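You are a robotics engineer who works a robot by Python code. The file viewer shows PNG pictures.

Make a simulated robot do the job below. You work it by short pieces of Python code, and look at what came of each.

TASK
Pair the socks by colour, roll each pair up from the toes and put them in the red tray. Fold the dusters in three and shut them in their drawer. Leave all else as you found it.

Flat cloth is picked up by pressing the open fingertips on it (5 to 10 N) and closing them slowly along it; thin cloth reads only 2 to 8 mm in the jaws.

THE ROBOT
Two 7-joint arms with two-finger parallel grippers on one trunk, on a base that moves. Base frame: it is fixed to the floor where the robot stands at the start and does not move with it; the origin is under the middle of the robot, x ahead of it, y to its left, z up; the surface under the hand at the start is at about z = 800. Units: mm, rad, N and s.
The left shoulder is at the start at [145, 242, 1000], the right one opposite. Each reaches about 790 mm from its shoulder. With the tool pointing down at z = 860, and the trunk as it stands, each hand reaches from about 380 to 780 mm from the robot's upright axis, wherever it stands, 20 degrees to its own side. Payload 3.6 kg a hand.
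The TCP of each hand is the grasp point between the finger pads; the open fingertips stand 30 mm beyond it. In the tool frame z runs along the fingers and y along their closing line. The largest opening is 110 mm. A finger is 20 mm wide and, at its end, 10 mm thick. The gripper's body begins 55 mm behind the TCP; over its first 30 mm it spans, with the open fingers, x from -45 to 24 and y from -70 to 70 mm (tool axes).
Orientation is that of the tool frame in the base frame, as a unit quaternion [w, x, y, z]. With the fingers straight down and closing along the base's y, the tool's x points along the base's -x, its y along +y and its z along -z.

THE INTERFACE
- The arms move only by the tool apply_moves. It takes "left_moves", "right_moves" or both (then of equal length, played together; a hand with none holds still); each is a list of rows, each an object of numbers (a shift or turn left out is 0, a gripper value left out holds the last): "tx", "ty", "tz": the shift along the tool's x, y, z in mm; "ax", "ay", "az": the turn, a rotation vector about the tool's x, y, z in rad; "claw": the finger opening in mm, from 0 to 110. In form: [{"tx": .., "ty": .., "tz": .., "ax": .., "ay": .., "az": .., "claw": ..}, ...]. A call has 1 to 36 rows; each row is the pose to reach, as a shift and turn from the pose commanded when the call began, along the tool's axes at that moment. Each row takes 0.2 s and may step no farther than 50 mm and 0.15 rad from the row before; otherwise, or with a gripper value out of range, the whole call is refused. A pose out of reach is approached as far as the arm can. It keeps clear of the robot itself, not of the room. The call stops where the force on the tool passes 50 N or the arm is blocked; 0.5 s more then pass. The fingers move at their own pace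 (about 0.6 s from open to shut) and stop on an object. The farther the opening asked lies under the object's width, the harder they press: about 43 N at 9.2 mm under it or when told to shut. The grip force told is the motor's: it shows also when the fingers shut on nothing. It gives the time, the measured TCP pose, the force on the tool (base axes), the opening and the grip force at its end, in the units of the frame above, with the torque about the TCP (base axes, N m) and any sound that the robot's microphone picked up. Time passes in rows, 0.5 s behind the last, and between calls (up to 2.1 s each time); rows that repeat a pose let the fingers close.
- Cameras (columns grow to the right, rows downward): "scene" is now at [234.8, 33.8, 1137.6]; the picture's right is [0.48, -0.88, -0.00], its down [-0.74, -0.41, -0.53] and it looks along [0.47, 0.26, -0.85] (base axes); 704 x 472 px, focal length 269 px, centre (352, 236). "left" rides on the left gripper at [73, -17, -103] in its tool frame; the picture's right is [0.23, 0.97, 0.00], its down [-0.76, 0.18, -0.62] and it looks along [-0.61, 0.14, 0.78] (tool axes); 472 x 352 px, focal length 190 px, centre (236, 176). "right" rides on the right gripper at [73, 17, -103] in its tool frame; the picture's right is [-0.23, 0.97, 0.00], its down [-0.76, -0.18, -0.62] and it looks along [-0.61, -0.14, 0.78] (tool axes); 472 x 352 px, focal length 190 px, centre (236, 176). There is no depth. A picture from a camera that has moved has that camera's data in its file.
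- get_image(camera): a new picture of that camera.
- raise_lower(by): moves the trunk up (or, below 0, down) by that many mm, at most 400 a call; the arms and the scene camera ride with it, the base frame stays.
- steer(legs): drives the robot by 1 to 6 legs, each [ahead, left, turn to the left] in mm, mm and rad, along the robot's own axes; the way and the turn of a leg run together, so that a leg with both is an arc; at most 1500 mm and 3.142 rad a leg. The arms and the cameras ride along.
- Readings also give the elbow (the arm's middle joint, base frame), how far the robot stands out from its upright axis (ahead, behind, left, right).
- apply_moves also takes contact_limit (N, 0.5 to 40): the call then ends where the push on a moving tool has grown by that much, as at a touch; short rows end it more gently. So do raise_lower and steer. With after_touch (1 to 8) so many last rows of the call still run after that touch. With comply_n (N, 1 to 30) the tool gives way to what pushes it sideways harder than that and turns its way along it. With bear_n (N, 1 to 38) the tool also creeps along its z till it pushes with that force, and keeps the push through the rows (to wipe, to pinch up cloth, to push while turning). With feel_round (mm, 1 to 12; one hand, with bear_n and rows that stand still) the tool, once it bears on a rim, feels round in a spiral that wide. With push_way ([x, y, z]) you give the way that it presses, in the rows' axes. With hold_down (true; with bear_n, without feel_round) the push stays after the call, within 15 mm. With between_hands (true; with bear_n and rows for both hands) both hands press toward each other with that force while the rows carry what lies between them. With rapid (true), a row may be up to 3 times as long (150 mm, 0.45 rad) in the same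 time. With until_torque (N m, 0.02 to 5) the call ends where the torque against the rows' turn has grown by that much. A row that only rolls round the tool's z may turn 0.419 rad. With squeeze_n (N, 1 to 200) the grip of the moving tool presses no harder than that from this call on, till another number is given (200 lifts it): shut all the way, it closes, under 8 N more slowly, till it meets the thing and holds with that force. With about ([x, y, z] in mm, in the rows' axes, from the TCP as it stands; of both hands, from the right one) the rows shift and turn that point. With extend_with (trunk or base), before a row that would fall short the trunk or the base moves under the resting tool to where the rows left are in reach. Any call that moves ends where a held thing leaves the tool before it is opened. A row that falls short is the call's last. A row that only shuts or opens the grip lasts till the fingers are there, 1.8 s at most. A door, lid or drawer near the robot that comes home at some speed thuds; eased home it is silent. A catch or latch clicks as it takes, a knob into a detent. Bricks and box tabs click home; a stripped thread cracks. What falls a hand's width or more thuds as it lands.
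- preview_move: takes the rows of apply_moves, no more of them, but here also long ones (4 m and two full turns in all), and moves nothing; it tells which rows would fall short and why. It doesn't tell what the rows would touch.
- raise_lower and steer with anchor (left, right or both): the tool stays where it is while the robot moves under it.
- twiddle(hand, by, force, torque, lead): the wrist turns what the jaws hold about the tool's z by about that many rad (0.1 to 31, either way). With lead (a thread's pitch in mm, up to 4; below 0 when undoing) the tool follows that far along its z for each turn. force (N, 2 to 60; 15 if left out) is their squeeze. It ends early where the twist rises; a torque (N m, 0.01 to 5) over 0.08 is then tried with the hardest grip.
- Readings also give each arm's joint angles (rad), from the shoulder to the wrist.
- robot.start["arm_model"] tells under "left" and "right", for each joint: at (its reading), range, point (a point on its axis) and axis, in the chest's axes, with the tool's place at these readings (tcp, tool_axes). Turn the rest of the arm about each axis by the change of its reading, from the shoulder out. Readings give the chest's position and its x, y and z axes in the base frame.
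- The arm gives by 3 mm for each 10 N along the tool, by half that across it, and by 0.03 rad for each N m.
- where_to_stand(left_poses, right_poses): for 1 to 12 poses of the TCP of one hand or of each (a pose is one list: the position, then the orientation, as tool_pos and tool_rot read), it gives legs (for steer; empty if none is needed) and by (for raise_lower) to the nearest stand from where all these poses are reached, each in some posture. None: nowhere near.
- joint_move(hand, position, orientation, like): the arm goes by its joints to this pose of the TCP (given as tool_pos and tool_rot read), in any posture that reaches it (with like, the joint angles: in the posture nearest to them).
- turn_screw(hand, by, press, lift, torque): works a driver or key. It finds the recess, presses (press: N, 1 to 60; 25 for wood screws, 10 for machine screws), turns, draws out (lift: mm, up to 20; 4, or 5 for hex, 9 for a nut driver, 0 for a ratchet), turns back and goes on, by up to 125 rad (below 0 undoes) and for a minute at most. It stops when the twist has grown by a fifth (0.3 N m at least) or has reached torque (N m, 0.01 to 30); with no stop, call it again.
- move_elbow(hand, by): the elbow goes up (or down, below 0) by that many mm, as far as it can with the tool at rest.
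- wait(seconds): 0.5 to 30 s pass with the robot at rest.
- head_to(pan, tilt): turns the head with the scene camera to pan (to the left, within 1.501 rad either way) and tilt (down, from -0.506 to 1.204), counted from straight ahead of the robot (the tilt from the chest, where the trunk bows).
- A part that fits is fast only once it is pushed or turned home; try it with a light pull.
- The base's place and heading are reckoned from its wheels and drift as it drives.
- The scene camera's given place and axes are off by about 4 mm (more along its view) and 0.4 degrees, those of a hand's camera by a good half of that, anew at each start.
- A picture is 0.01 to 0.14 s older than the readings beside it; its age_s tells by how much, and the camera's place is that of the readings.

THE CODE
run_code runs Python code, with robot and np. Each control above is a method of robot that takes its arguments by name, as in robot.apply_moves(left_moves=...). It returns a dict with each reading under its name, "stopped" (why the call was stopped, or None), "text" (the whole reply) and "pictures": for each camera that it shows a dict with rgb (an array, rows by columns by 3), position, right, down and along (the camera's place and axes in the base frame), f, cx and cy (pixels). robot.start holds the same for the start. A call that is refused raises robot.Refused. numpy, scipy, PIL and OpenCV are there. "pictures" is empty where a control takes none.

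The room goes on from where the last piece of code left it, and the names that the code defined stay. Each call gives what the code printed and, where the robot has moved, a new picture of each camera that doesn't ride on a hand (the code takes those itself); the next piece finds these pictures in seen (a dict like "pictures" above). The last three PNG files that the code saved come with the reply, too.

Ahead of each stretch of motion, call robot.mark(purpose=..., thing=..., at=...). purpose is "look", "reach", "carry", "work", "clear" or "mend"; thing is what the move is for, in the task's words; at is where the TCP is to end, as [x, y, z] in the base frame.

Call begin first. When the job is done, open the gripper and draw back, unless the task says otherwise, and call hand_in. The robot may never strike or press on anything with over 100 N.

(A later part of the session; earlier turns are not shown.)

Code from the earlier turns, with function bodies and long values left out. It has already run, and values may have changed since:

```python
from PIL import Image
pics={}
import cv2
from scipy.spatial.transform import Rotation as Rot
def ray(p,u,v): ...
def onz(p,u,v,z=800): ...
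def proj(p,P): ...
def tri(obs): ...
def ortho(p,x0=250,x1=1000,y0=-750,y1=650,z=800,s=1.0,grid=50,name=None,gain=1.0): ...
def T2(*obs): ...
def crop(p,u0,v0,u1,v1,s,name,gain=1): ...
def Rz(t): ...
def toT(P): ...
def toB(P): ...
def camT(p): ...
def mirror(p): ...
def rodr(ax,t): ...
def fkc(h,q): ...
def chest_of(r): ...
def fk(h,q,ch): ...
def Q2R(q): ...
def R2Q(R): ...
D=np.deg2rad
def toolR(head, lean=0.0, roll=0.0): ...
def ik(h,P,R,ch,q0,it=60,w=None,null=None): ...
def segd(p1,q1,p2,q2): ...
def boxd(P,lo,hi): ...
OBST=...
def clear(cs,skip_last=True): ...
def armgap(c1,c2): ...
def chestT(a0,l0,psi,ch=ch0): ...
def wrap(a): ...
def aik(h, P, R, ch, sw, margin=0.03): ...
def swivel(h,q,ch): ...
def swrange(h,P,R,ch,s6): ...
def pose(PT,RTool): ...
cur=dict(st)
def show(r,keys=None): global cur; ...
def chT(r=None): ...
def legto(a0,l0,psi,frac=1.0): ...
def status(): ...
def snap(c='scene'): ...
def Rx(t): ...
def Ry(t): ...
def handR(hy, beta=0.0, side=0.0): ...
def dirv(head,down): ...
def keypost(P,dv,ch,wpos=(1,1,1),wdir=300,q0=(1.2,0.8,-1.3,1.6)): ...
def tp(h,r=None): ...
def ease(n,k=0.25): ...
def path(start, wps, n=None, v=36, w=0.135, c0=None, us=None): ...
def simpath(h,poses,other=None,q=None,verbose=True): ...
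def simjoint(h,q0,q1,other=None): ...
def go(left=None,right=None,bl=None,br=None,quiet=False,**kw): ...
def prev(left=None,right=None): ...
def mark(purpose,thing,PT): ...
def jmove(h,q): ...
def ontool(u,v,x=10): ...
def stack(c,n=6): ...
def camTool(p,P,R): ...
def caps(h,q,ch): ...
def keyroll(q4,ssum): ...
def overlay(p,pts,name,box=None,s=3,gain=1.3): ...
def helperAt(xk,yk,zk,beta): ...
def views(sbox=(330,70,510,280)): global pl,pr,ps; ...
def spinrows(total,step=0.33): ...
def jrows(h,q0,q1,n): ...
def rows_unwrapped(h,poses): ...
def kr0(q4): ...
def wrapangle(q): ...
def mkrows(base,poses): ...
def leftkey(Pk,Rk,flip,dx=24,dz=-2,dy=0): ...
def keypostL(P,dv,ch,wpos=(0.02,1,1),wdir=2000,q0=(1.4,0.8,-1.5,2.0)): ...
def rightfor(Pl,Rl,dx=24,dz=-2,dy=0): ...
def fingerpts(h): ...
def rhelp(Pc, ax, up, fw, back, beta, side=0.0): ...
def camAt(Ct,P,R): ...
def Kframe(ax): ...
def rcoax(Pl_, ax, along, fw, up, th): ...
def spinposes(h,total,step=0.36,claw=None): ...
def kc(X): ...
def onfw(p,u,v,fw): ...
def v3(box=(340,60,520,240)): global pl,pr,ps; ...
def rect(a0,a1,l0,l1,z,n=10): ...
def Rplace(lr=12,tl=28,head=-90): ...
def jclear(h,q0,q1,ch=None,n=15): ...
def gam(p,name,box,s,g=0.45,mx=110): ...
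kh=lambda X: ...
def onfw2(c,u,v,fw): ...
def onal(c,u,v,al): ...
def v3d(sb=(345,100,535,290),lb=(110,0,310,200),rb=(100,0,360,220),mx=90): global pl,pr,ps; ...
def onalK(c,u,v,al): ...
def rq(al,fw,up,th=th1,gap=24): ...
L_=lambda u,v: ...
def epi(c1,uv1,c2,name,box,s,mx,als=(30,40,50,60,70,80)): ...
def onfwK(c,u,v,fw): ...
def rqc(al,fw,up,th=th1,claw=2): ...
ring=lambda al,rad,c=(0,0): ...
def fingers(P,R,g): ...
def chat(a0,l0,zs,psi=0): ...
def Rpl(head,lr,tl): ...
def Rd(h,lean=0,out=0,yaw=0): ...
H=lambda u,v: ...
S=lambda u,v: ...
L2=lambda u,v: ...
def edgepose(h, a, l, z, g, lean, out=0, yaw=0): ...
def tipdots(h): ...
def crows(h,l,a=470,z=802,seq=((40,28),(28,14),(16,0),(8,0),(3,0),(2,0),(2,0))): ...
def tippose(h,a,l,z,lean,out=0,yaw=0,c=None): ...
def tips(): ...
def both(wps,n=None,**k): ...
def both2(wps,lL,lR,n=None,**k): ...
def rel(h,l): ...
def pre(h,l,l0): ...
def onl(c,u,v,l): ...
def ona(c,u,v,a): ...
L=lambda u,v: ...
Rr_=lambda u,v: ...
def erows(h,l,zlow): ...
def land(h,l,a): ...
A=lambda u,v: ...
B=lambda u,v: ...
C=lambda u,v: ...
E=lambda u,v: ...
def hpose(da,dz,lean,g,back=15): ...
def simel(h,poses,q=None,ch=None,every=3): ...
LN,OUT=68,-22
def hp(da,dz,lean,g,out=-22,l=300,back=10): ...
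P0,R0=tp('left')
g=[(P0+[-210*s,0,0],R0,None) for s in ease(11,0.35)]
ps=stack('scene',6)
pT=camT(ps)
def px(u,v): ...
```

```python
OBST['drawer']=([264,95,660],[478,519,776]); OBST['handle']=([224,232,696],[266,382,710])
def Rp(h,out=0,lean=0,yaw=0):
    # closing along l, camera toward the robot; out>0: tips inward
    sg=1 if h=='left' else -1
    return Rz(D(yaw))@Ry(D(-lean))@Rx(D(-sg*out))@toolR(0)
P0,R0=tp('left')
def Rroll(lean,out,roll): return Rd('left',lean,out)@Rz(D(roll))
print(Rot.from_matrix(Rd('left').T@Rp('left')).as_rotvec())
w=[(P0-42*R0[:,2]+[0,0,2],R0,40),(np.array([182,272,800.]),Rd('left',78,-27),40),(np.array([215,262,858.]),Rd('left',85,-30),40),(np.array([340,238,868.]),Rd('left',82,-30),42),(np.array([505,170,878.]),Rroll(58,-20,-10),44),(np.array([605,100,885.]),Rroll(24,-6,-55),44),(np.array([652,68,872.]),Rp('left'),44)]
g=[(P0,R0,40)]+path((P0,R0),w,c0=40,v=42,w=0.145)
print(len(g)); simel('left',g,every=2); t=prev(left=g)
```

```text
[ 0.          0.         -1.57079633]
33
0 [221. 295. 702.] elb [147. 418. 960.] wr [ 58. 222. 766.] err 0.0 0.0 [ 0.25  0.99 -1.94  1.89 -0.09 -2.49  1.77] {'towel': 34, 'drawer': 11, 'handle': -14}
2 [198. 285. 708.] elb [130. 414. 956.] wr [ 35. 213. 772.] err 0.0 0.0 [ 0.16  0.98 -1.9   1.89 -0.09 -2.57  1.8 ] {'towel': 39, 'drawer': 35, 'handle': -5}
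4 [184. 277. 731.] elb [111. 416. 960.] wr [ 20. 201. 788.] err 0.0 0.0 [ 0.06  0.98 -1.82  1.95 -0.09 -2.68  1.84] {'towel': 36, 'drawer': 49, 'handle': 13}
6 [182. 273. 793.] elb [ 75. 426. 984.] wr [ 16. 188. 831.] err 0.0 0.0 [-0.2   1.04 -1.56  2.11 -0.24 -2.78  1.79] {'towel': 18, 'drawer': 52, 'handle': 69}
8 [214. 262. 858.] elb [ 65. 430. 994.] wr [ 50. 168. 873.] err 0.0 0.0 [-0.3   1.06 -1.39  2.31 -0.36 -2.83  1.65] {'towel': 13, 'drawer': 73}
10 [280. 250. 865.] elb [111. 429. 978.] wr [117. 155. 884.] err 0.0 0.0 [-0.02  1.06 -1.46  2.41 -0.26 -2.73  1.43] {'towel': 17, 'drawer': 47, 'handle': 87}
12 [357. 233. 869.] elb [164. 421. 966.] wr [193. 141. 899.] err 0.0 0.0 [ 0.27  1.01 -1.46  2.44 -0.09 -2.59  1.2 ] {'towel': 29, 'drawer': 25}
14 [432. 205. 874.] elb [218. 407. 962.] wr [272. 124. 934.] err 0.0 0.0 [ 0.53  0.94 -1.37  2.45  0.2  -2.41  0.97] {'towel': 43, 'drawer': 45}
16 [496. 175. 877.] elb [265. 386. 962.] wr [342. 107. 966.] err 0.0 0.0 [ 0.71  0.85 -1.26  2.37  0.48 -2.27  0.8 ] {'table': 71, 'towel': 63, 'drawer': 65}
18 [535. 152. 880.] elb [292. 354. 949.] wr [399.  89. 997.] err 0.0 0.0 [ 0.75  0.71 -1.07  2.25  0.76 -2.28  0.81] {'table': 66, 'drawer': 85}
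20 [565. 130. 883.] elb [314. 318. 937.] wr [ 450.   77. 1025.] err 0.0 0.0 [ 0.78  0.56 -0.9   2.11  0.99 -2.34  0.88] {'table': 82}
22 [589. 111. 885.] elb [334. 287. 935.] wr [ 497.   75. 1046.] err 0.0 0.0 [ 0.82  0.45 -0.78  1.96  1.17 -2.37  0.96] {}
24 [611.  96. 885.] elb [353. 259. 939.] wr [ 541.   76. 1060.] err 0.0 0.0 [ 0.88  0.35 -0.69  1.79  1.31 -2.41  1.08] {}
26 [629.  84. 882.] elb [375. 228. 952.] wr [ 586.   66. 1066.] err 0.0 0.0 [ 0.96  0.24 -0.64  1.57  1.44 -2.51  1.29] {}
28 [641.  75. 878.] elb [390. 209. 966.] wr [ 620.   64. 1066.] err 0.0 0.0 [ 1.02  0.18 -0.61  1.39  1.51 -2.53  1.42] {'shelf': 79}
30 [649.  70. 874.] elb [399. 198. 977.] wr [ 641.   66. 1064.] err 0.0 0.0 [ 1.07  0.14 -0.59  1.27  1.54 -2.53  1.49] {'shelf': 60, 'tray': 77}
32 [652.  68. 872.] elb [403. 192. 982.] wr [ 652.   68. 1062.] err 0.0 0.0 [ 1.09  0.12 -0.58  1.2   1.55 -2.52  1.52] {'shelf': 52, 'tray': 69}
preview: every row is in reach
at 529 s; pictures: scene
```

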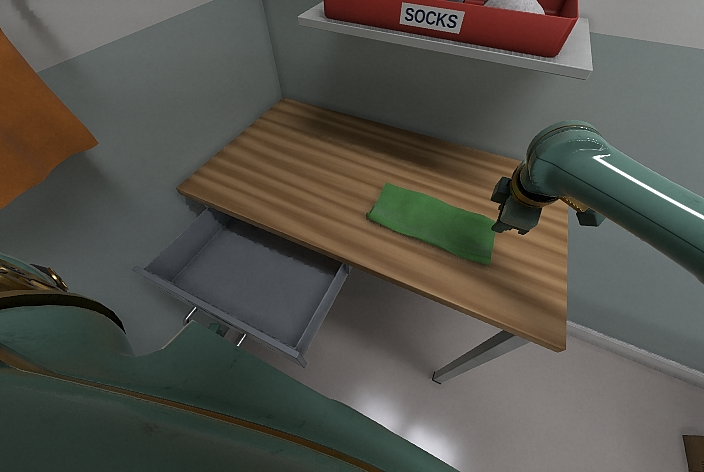

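```python
gr=path(tp('right'),[(np.array([652,-152,872.]),Rp('right'),44)],c0=36,n=16)
gr=[(*tp('right'),None)]*(len(g)-16)+gr
qr=simpath('right',gr); t=prev(left=g,right=gr)
if 'every row' in t:
    mark('reach','green duster',g[-1][0])
    r=go(left=g,right=gr,squeeze_n=20)
    status()
    pl=stack('left',4); pr=stack('right',4)
    a=ortho(camT(pl),540,780,-60,160,812,3,20,gain=1.3); b=ortho(camT(pr),540,780,-240,-20,812,3,20,gain=1.3)
    Image.fromarray(np.hstack([a,b])).save('o.png')
```

```text
sim right 33 rows err 0.0 gap 359 {'shelf': 51, 'tray': 72} qend [ 1.51  0.22 -1.45  1.09  1.92 -1.84  1.44]
preview: every row is in reach
t 536.6 stopped: None
left T [651.   68.4 873.5] F [-0.2 -0.1 -0.3] gap 42.9 grip 0.2 q [ 0.98 -0.28  0.07  1.21  0.87 -2.7   1.18] elb [379.  87. 967.]
right T [ 651.5 -152.6  871.9] F [ 0.2  0.6 -0.1] gap 42.4 grip 0.1 q [ 1.51  0.22 -1.45  1.1   1.91 -1.84  1.45] elb [ 444. -354. 1083.]
["left joints allow a turn about the tool's z of: [4.538, -2.094]", "right joints allow a turn about the tool's z of: [1.571, -4.538]"]
left swivel -104 {'shelf': 52, 'tray': 69, 'brL': 239, 'brR': 230, 'wallL': 367, 'wallB': 282, 'table': 127, 'towel': 272, 'rail': 277, 'drawer': 129, 'handle': 254}
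right swivel -10 {'shelf': 53, 'tray': 74, 'brL': 408, 'brR': 155, 'wallL': 670, 'wallB': 282, 'table': 125, 'towel': 626, 'rail': 644, 'drawer': 286, 'handle': 527}
gap 57 base [ 58. -70.   0.] -0.005
at 537 s; pictures: scene, o.png
```

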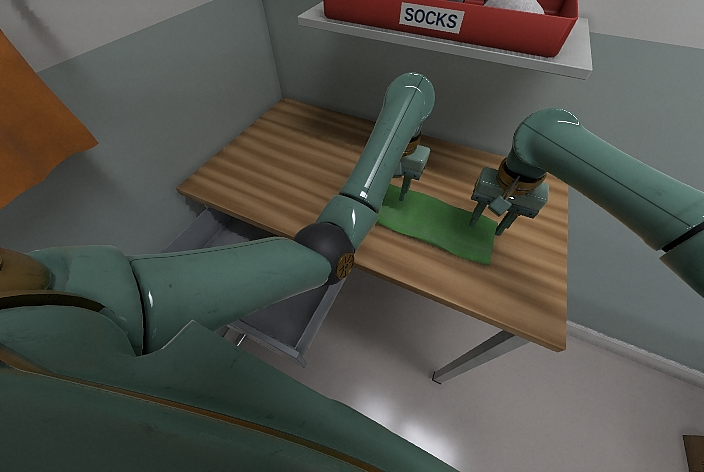

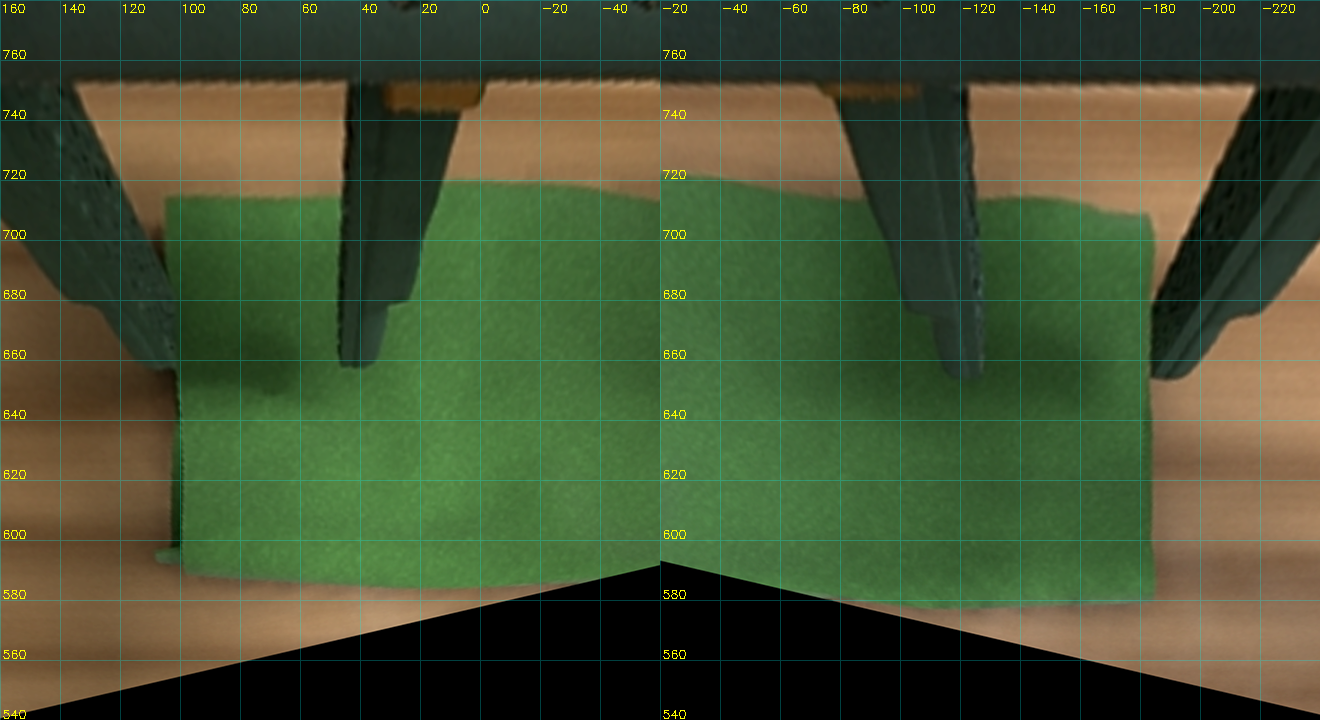

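```python
aL,aR=651,646; iL,iR=43,-127
def pin(h,a,inner,g,z,c=None):
    sg=1 if h=='left' else -1
    return np.array([a,inner+sg*g/2,z],float),Rp(h),(g if c is None else c)
gl=path(tp('left'),[pin('left',aL,iL,44,841)],n=3); gr=path(tp('right'),[pin('right',aR,iR,44,841)],n=3)
mark('reach','green duster',gl[-1][0])
r=go(left=gl,right=gr)
PL,RL=tp('left'); PR,RR=tp('right')
seq=[(44,None),(44,None),(44,None),(44,None),(39,39),(34,34),(29,29),(24,24),(19,19),(14,13),(12,0),(12,0)]
gl=[(PL+[0,(g-44)/2,0],RL,c) for g,c in seq]; gr=[(PR-[0,(g-44)/2,0],RR,c) for g,c in seq]
r=go(left=gl[:4],right=gr[:4],bear_n=7)
```

```text
t 537.7 stopped: None
left T [650.8  65.7 839.6] F [ 0.3 -0.4 -0.3] gap 42.9 grip 0.0 q [ 0.94 -0.2  -0.05  1.16  0.89 -2.52  1.14] elb [374. 107. 954.]
right T [ 646.2 -148.4  841.3] F [ 0.1  0.6 -0.7] gap 42.4 grip 0.1 q [ 1.45  0.21 -1.46  1.08  1.85 -1.78  1.42] elb [ 439. -349. 1066.]
["left joints allow a turn about the tool's z of: [4.363, -2.094]", "right joints allow a turn about the tool's z of: [1.571, -4.363]"]
t 538.7 stopped: None
left T [650.5  65.3 834.9] F [-0.7 -1.2  6.9] gap 42.9 grip 0.0 q [ 0.94 -0.19 -0.07  1.15  0.88 -2.48  1.12] elb [374. 110. 953.]
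right T [ 646.2 -148.5  835.3] F [-0.5 -0.1  9.8] gap 42.6 grip 0.3 q [ 1.44  0.2  -1.46  1.06  1.83 -1.77  1.4 ] elb [ 439. -347. 1063.]
["left joints allow a turn about the tool's z of: [4.363, -2.094]", "right joints allow a turn about the tool's z of: [1.571, -4.363]"]
at 539 s; pictures: scene
```

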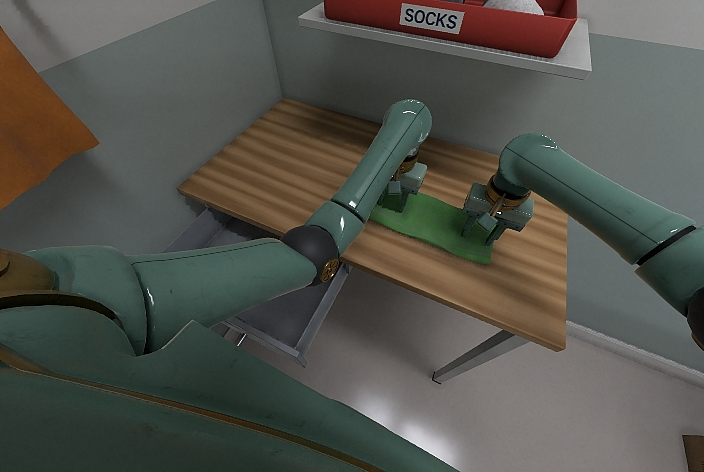

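```python
PL,RL=tp('left'); PR,RR=tp('right')
seq=[(43,43),(38,38),(33,33),(28,28),(23,23),(18,18),(14,13),(12,0),(12,0)]
gl=[(PL+[0,(g-43)/2,0],RL,c) for g,c in seq]; gr=[(PR-[0,(g-43)/2,0],RR,c) for g,c in seq]
mark('work','green duster',gl[-1][0])
r=go(left=gl,right=gr,bear_n=7,squeeze_n=20)
pl=stack('left',4); pr=stack('right',4)
overlay(pl,[],'hl.png',s=2,gain=1.4); overlay(pr,[],'hr.png',s=2,gain=1.4)
overlay(stack('scene',4),[],'s0.png',box=(340,150,540,290),s=6,gain=1.3)
```

```text
t 541.4 stopped: None
left T [650.7  50.4 834.3] F [1.  0.  4.5] gap 2.2 grip 43.5 q [ 0.94 -0.21 -0.09  1.13  0.86 -2.46  1.14] elb [374. 103. 955.]
right T [ 646.4 -132.8  837. ] F [ 0.8 -0.3  9.8] gap 7.2 grip 24.4 q [ 1.44  0.16 -1.45  1.03  1.83 -1.77  1.41] elb [ 440. -334. 1063.]
["left joints allow a turn about the tool's z of: [4.363, -2.094]", "right joints allow a turn about the tool's z of: [1.571, -4.363]"]
at 542 s; pictures: scene, hl.png, hr.png, s0.png
```

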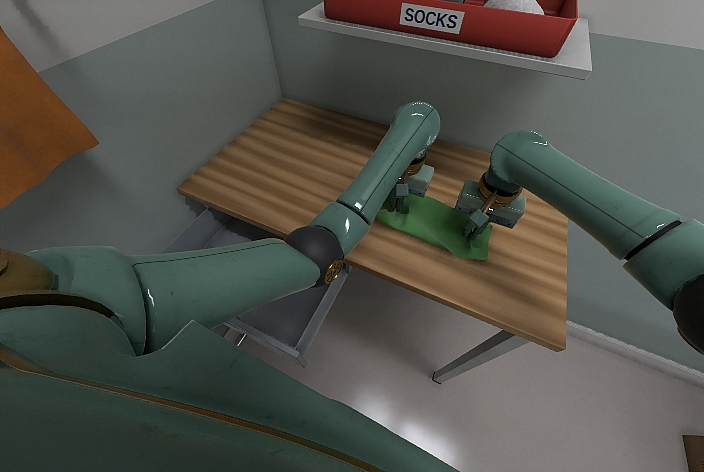

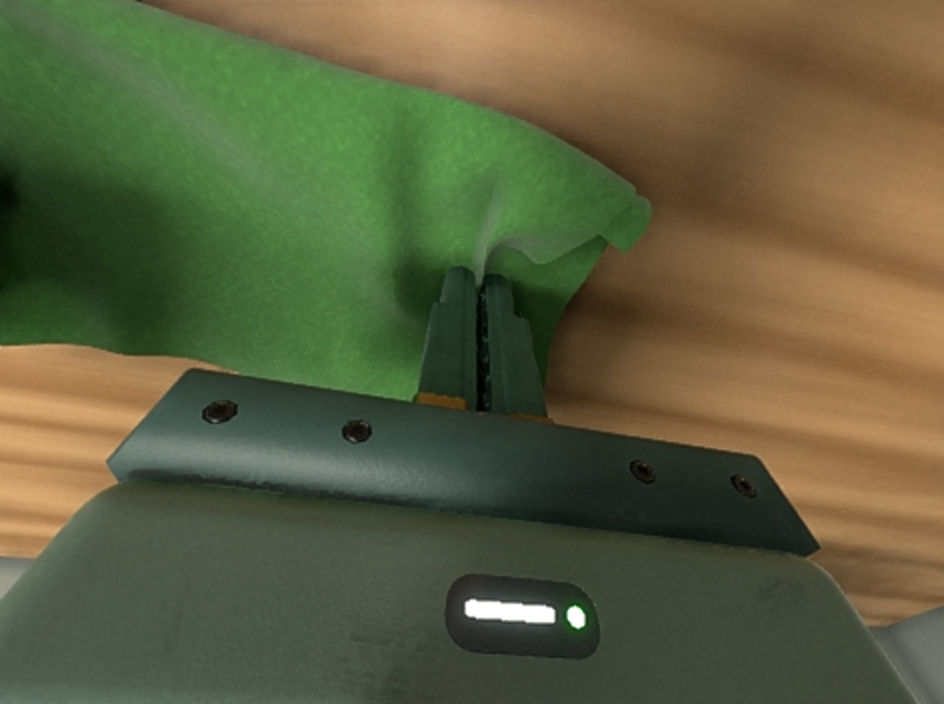

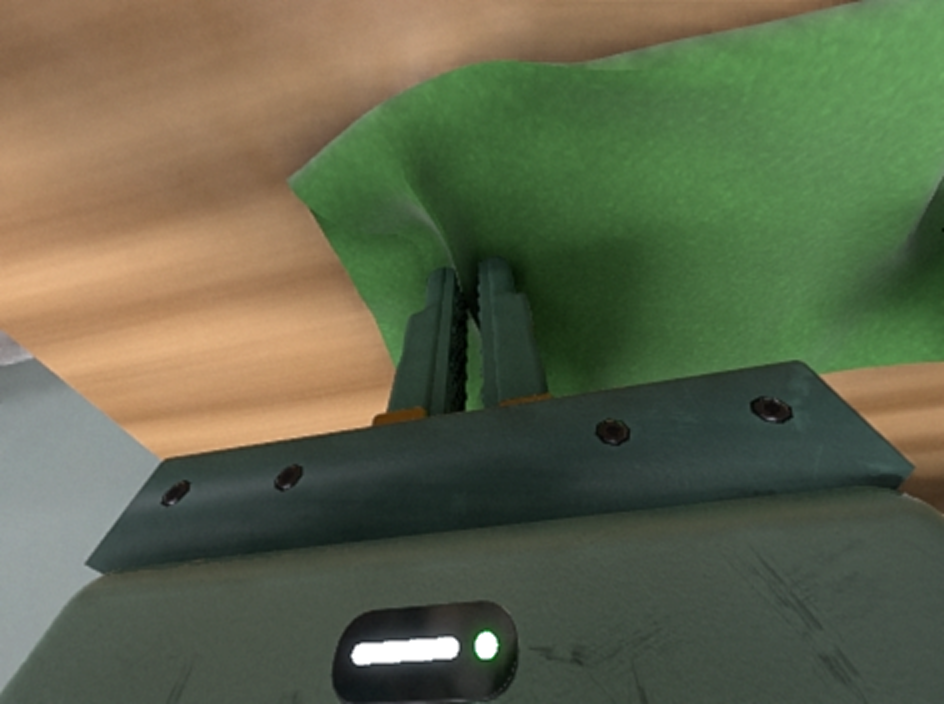

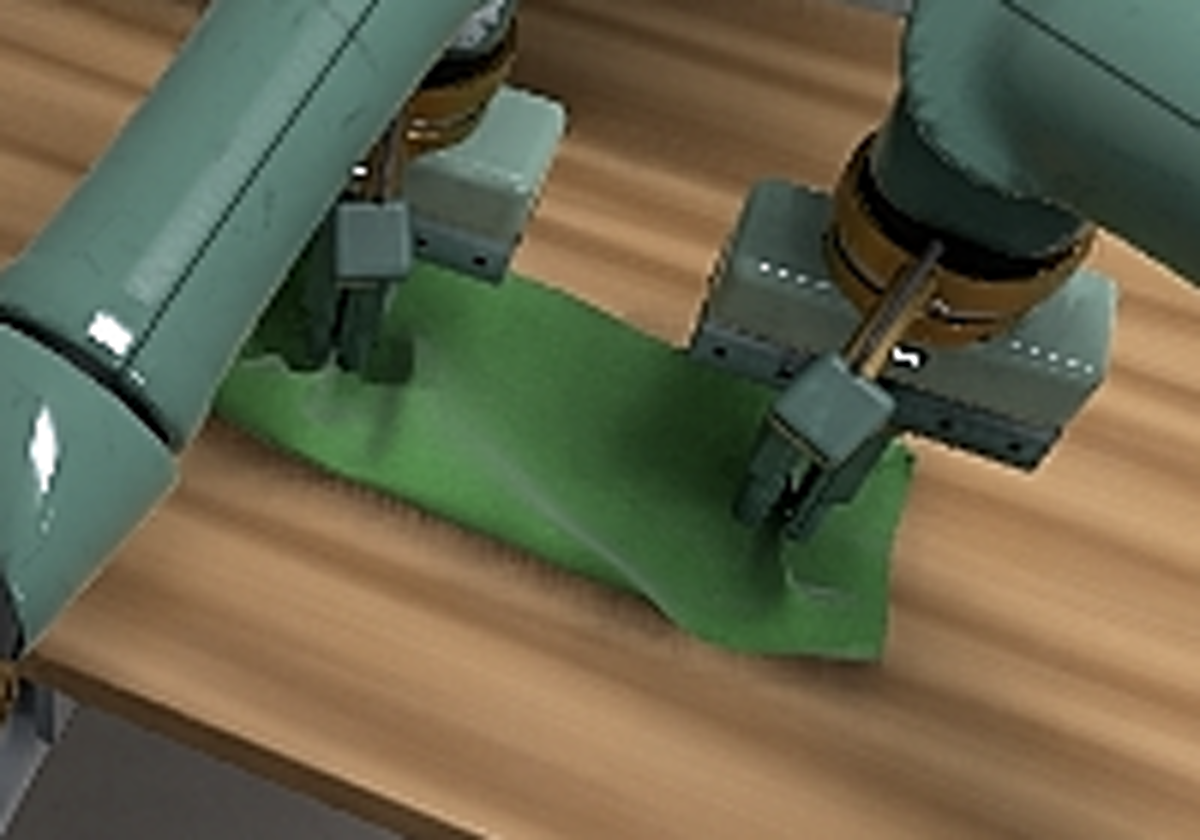

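```python
a=ortho(camT(pl),560,740,-20,130,806,4.5,20,gain=1.6); b=ortho(camT(pr),560,740,-210,-60,806,4.5,20,gain=1.6)
Image.fromarray(np.hstack([a,b])).save('o.png')
r=robot.wait(seconds=0.5) if False else None
print(toT(cur['left_moment']),toT(cur['right_moment']))
overlay(pl,[],'hl.png',box=(190,70,340,220),s=7,gain=1.8); overlay(pr,[],'hr.png',box=(130,70,280,220),s=7,gain=1.8)
```

```text
[ 0.01257392 -0.00647275 -0.03      ] [ 0.0944902  -0.03273532 -0.01      ]
at 542 s; pictures: o.png, hl.png, hr.png
```

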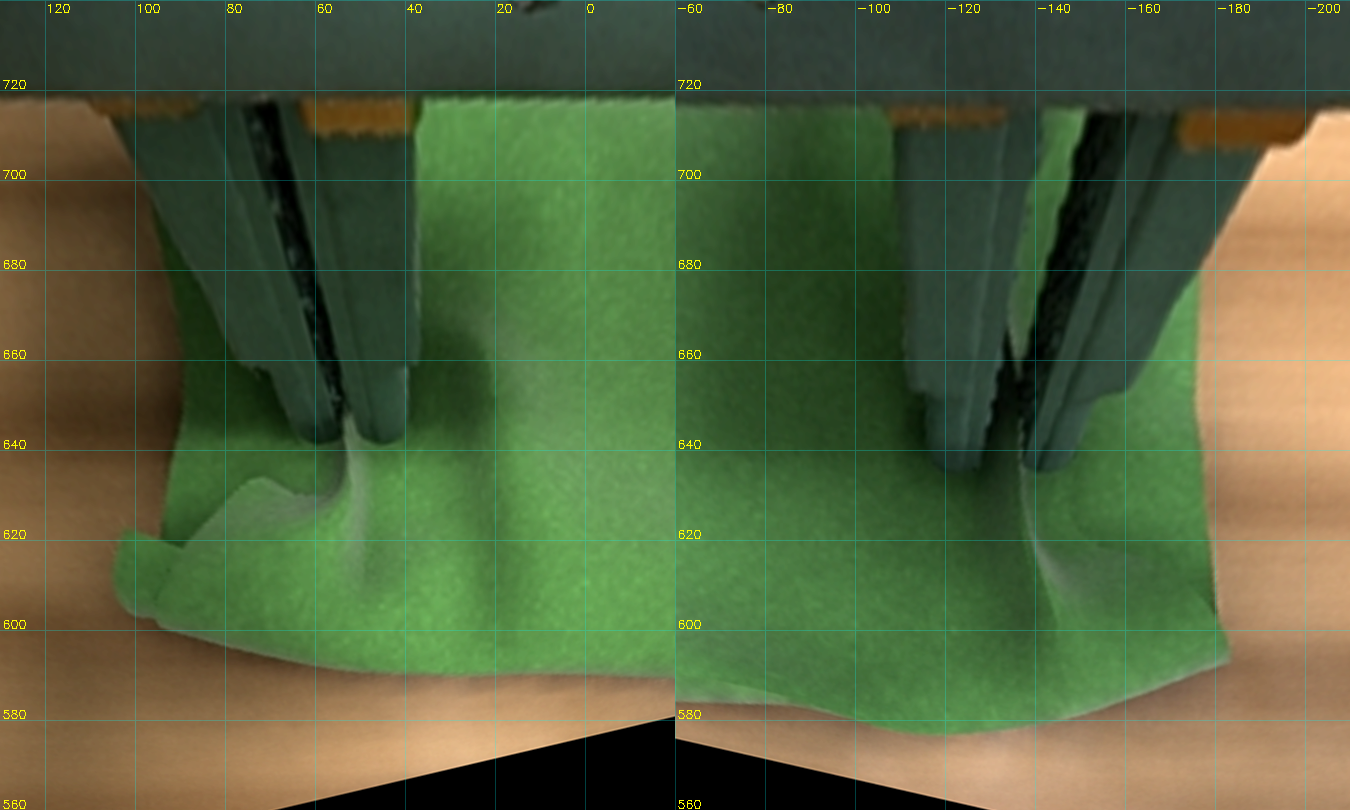

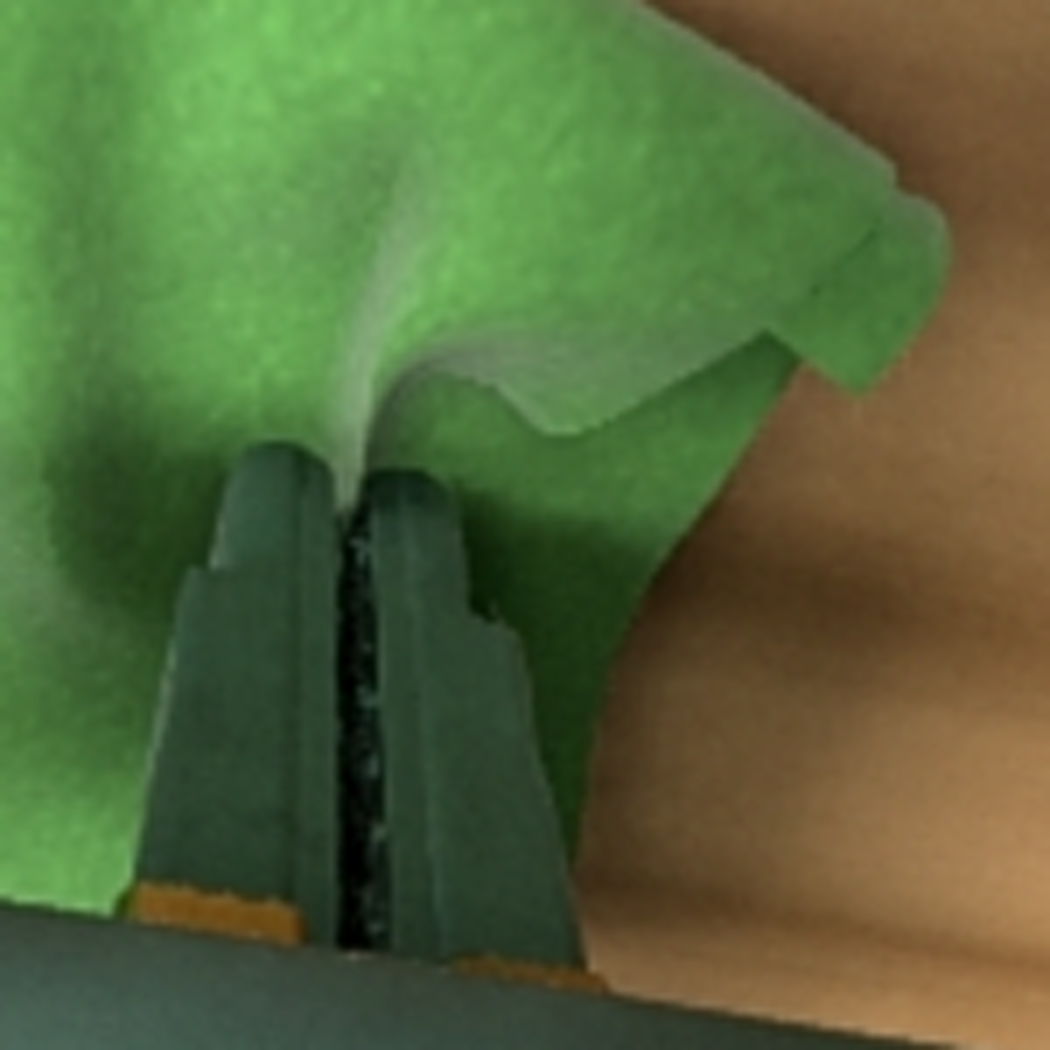

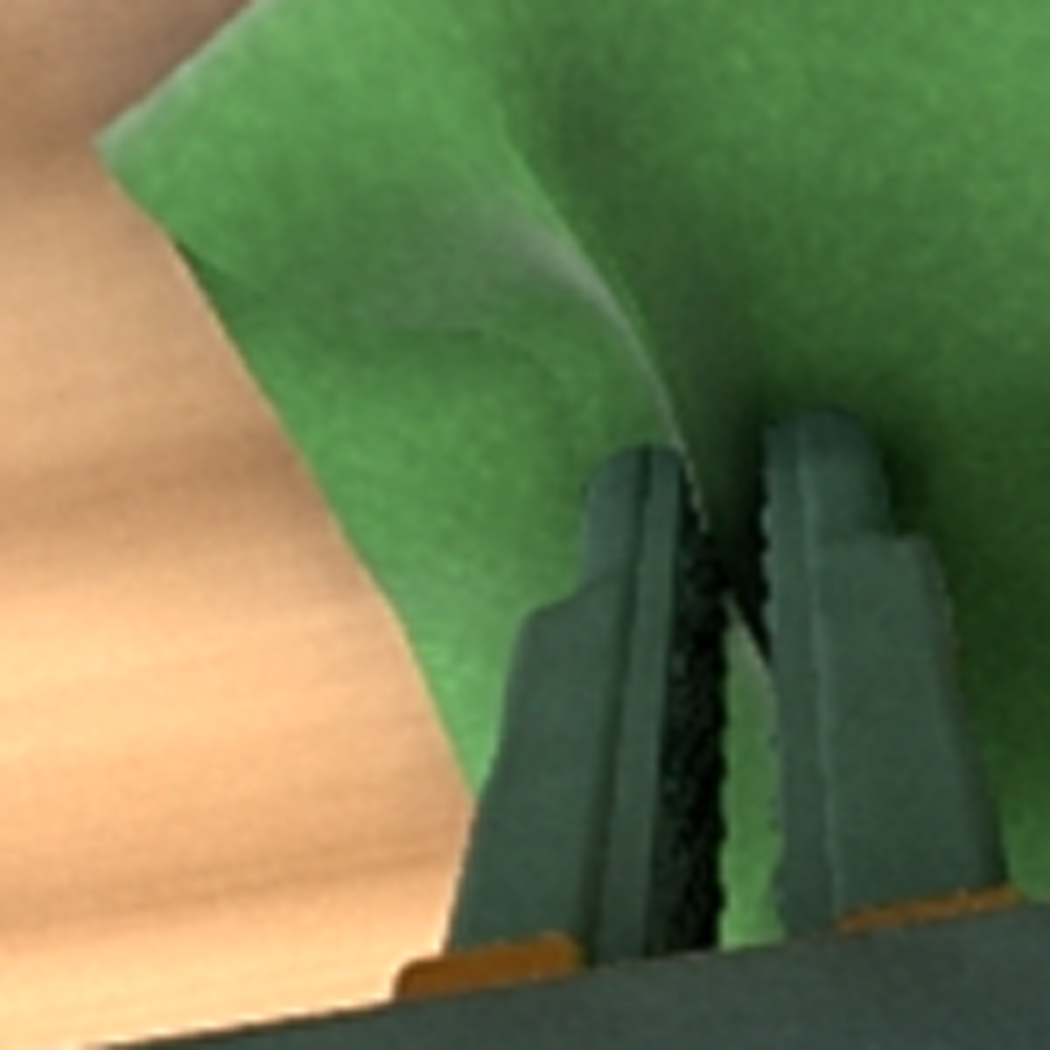

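```python
PL,RL=tp('left'); PR,RR=tp('right')
gl=[(PL+[0,d,z],RL,None) for d,z in [(3,5),(14,7),(24,7),(29,6)]]; gr=[(PR+[0,-d,z],RR,None) for d,z in [(3,5),(14,6),(22,6),(26,5)]]
mark('mend','green duster',gl[-1][0])
r=go(left=gl,right=gr)
pl=stack('left',4); pr=stack('right',4)
a=ortho(camT(pl),560,740,-30,130,810,4,20,gain=1.6); b=ortho(camT(pr),560,740,-210,-50,810,4,20,gain=1.6)
Image.fromarray(np.hstack([a,b])).save('o.png')
overlay(stack('scene',4),[],'s0.png',box=(340,150,540,290),s=6,gain=1.3)
```

```text
t 543.5 stopped: None
left T [650.1  68.4 838. ] F [ -0.8 -26.   -0.5] gap 4.8 grip 22.9 q [ 0.93 -0.2  -0.02  1.18  0.9  -2.52  1.1 ] elb [372. 109. 950.]
right T [ 644.2 -147.7  838.9] F [ 0.8 26.2 -0.4] gap 4.5 grip 22.5 q [ 1.43  0.23 -1.44  1.11  1.84 -1.75  1.39] elb [ 438. -357. 1061.]
["left joints allow a turn about the tool's z of: [4.363, -2.269]", "right joints allow a turn about the tool's z of: [1.571, -4.363]"]
at 544 s; pictures: scene, o.png, s0.png
```

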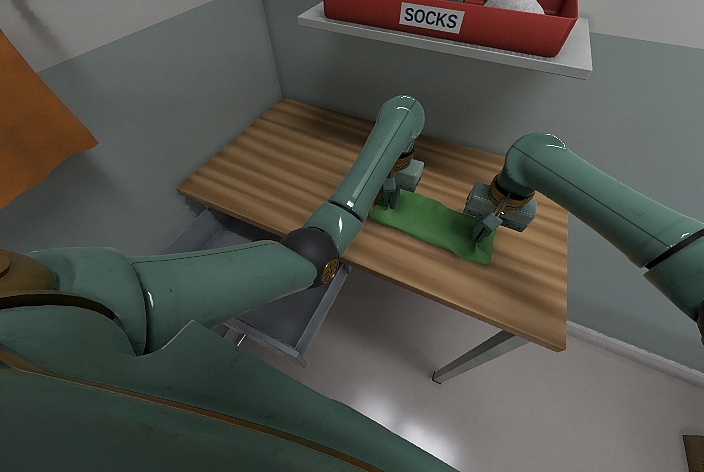

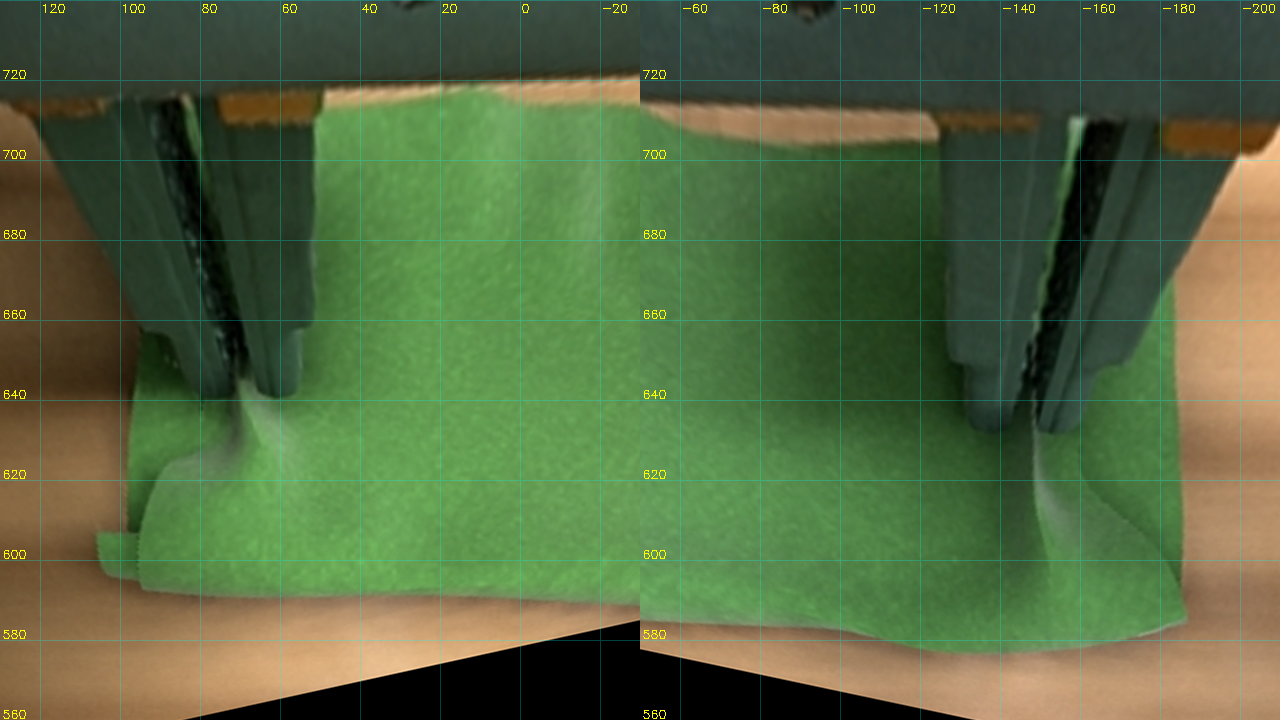

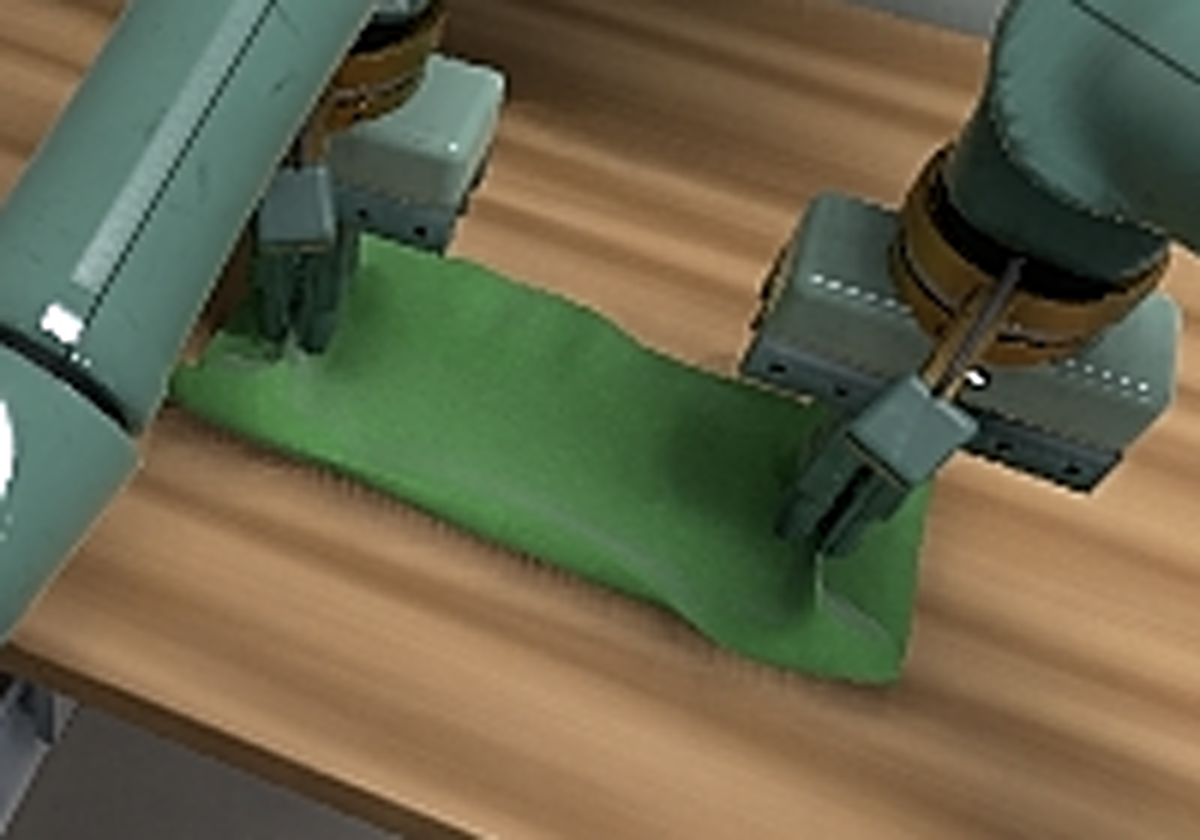

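```python
PL,RL=tp('left'); PR,RR=tp('right')
# rows are relative to the commanded pose, which lies about 10 mm farther out than the measured one
gl=[(PL+[0,d,z],RL,c) for d,z,c in [(-6,1,14),(-4,4,28),(-4,14,40),(-8,30,44)]]; gr=[(PR+[0,-d,z],RR,c) for d,z,c in [(-6,1,14),(-4,4,28),(-4,14,40),(-8,30,44)]]
mark('mend','green duster',gl[-1][0])
r=go(left=gl,right=gr)
pl=stack('left',4); pr=stack('right',4)
a=ortho(camT(pl),560,740,-30,130,810,4,20,gain=1.6); b=ortho(camT(pr),560,740,-210,-50,810,4,20,gain=1.6)
Image.fromarray(np.hstack([a,b])).save('o.png')
overlay(stack('scene',4),[],'s0.png',box=(340,150,540,290),s=6,gain=1.3)
P,R=tp('left'); hT=camT(pl)
for u,v in [(95,185),(378,228),(54,231),(409,273)]:
    d=R.T@ray(hT,u,v); o=R.T@(hT['position']-P); print((o+d*(24-o[0])/d[0]).round(1))
```

```text
t 544.8 stopped: None
left T [650.6  69.8 866.5] F [ 0.2 -0.5 -0.2] gap 43.8 grip 0.0 q [ 0.97 -0.26  0.05  1.2   0.88 -2.67  1.18] elb [377.  91. 963.]
right T [ 646.1 -150.1  865.7] F [-0.1  0.7 -0.8] gap 44.5 grip 0.1 q [ 1.49  0.23 -1.44  1.13  1.9  -1.84  1.47] elb [ 442. -355. 1078.]
["left joints allow a turn about the tool's z of: [4.363, -2.094]", "right joints allow a turn about the tool's z of: [1.571, -4.538]"]
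[ 24.  -50.8 -58.5]
[ 24.   52.2 -57.7]
[ 24.  -50.9 -75.6]
[ 24.   52.  -75.1]
at 545 s; pictures: scene, o.png, s0.png
```

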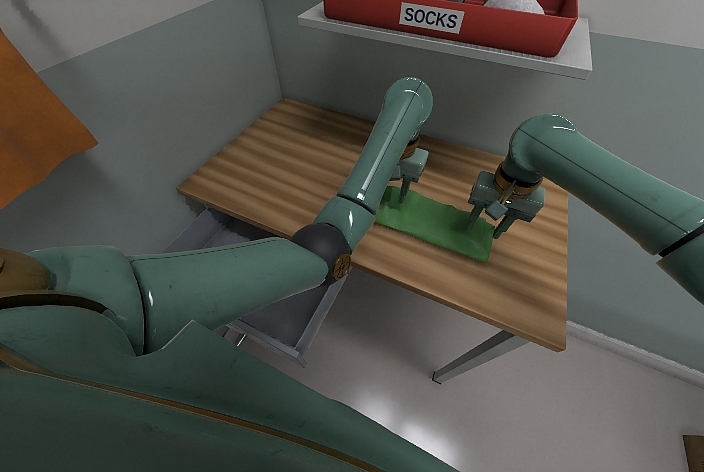

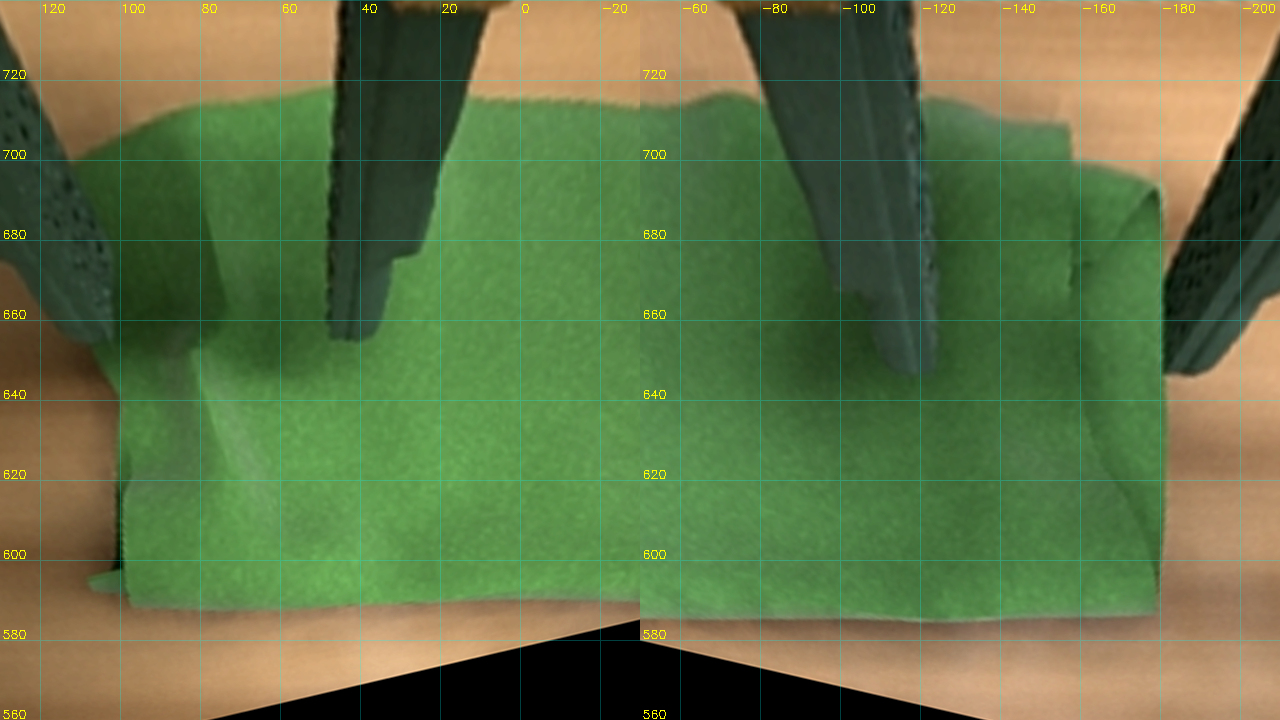

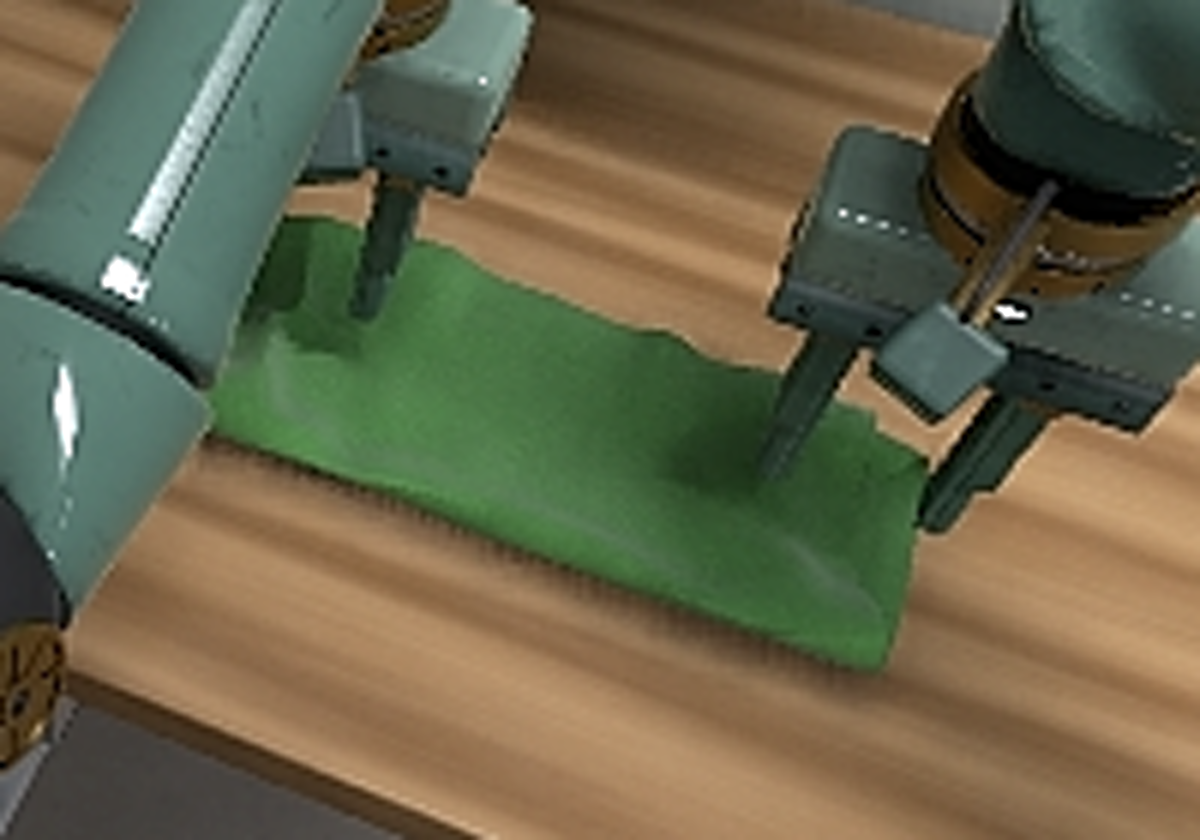

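```python
pl=stack('left',8); pr=stack('right',8)
def enh(p,box,s,name):
    u0,v0,u1,v1=box; im=np.asarray(p['rgb']).astype(float)[v0:v1,u0:u1]
    g=im[...,1]; m=(im[...,1]>im[...,0]*1.15)
    lo,hi=np.percentile(g[m],[3,99.5]); x=np.clip((g-lo)/(hi-lo),0,1)*255
    x=cv2.resize(x.astype(np.uint8),None,fx=s,fy=s,interpolation=cv2.INTER_CUBIC)
    Image.fromarray(x).save(name)
overlay(pl,[],'hl.png',box=(170,40,340,210),s=6,gain=1.8); overlay(pr,[],'hr.png',box=(140,40,310,210),s=6,gain=1.8)
enh(pr,(140,40,310,210),6,'e.png')
```

```text
at 545 s; pictures: hl.png, hr.png, e.png
```

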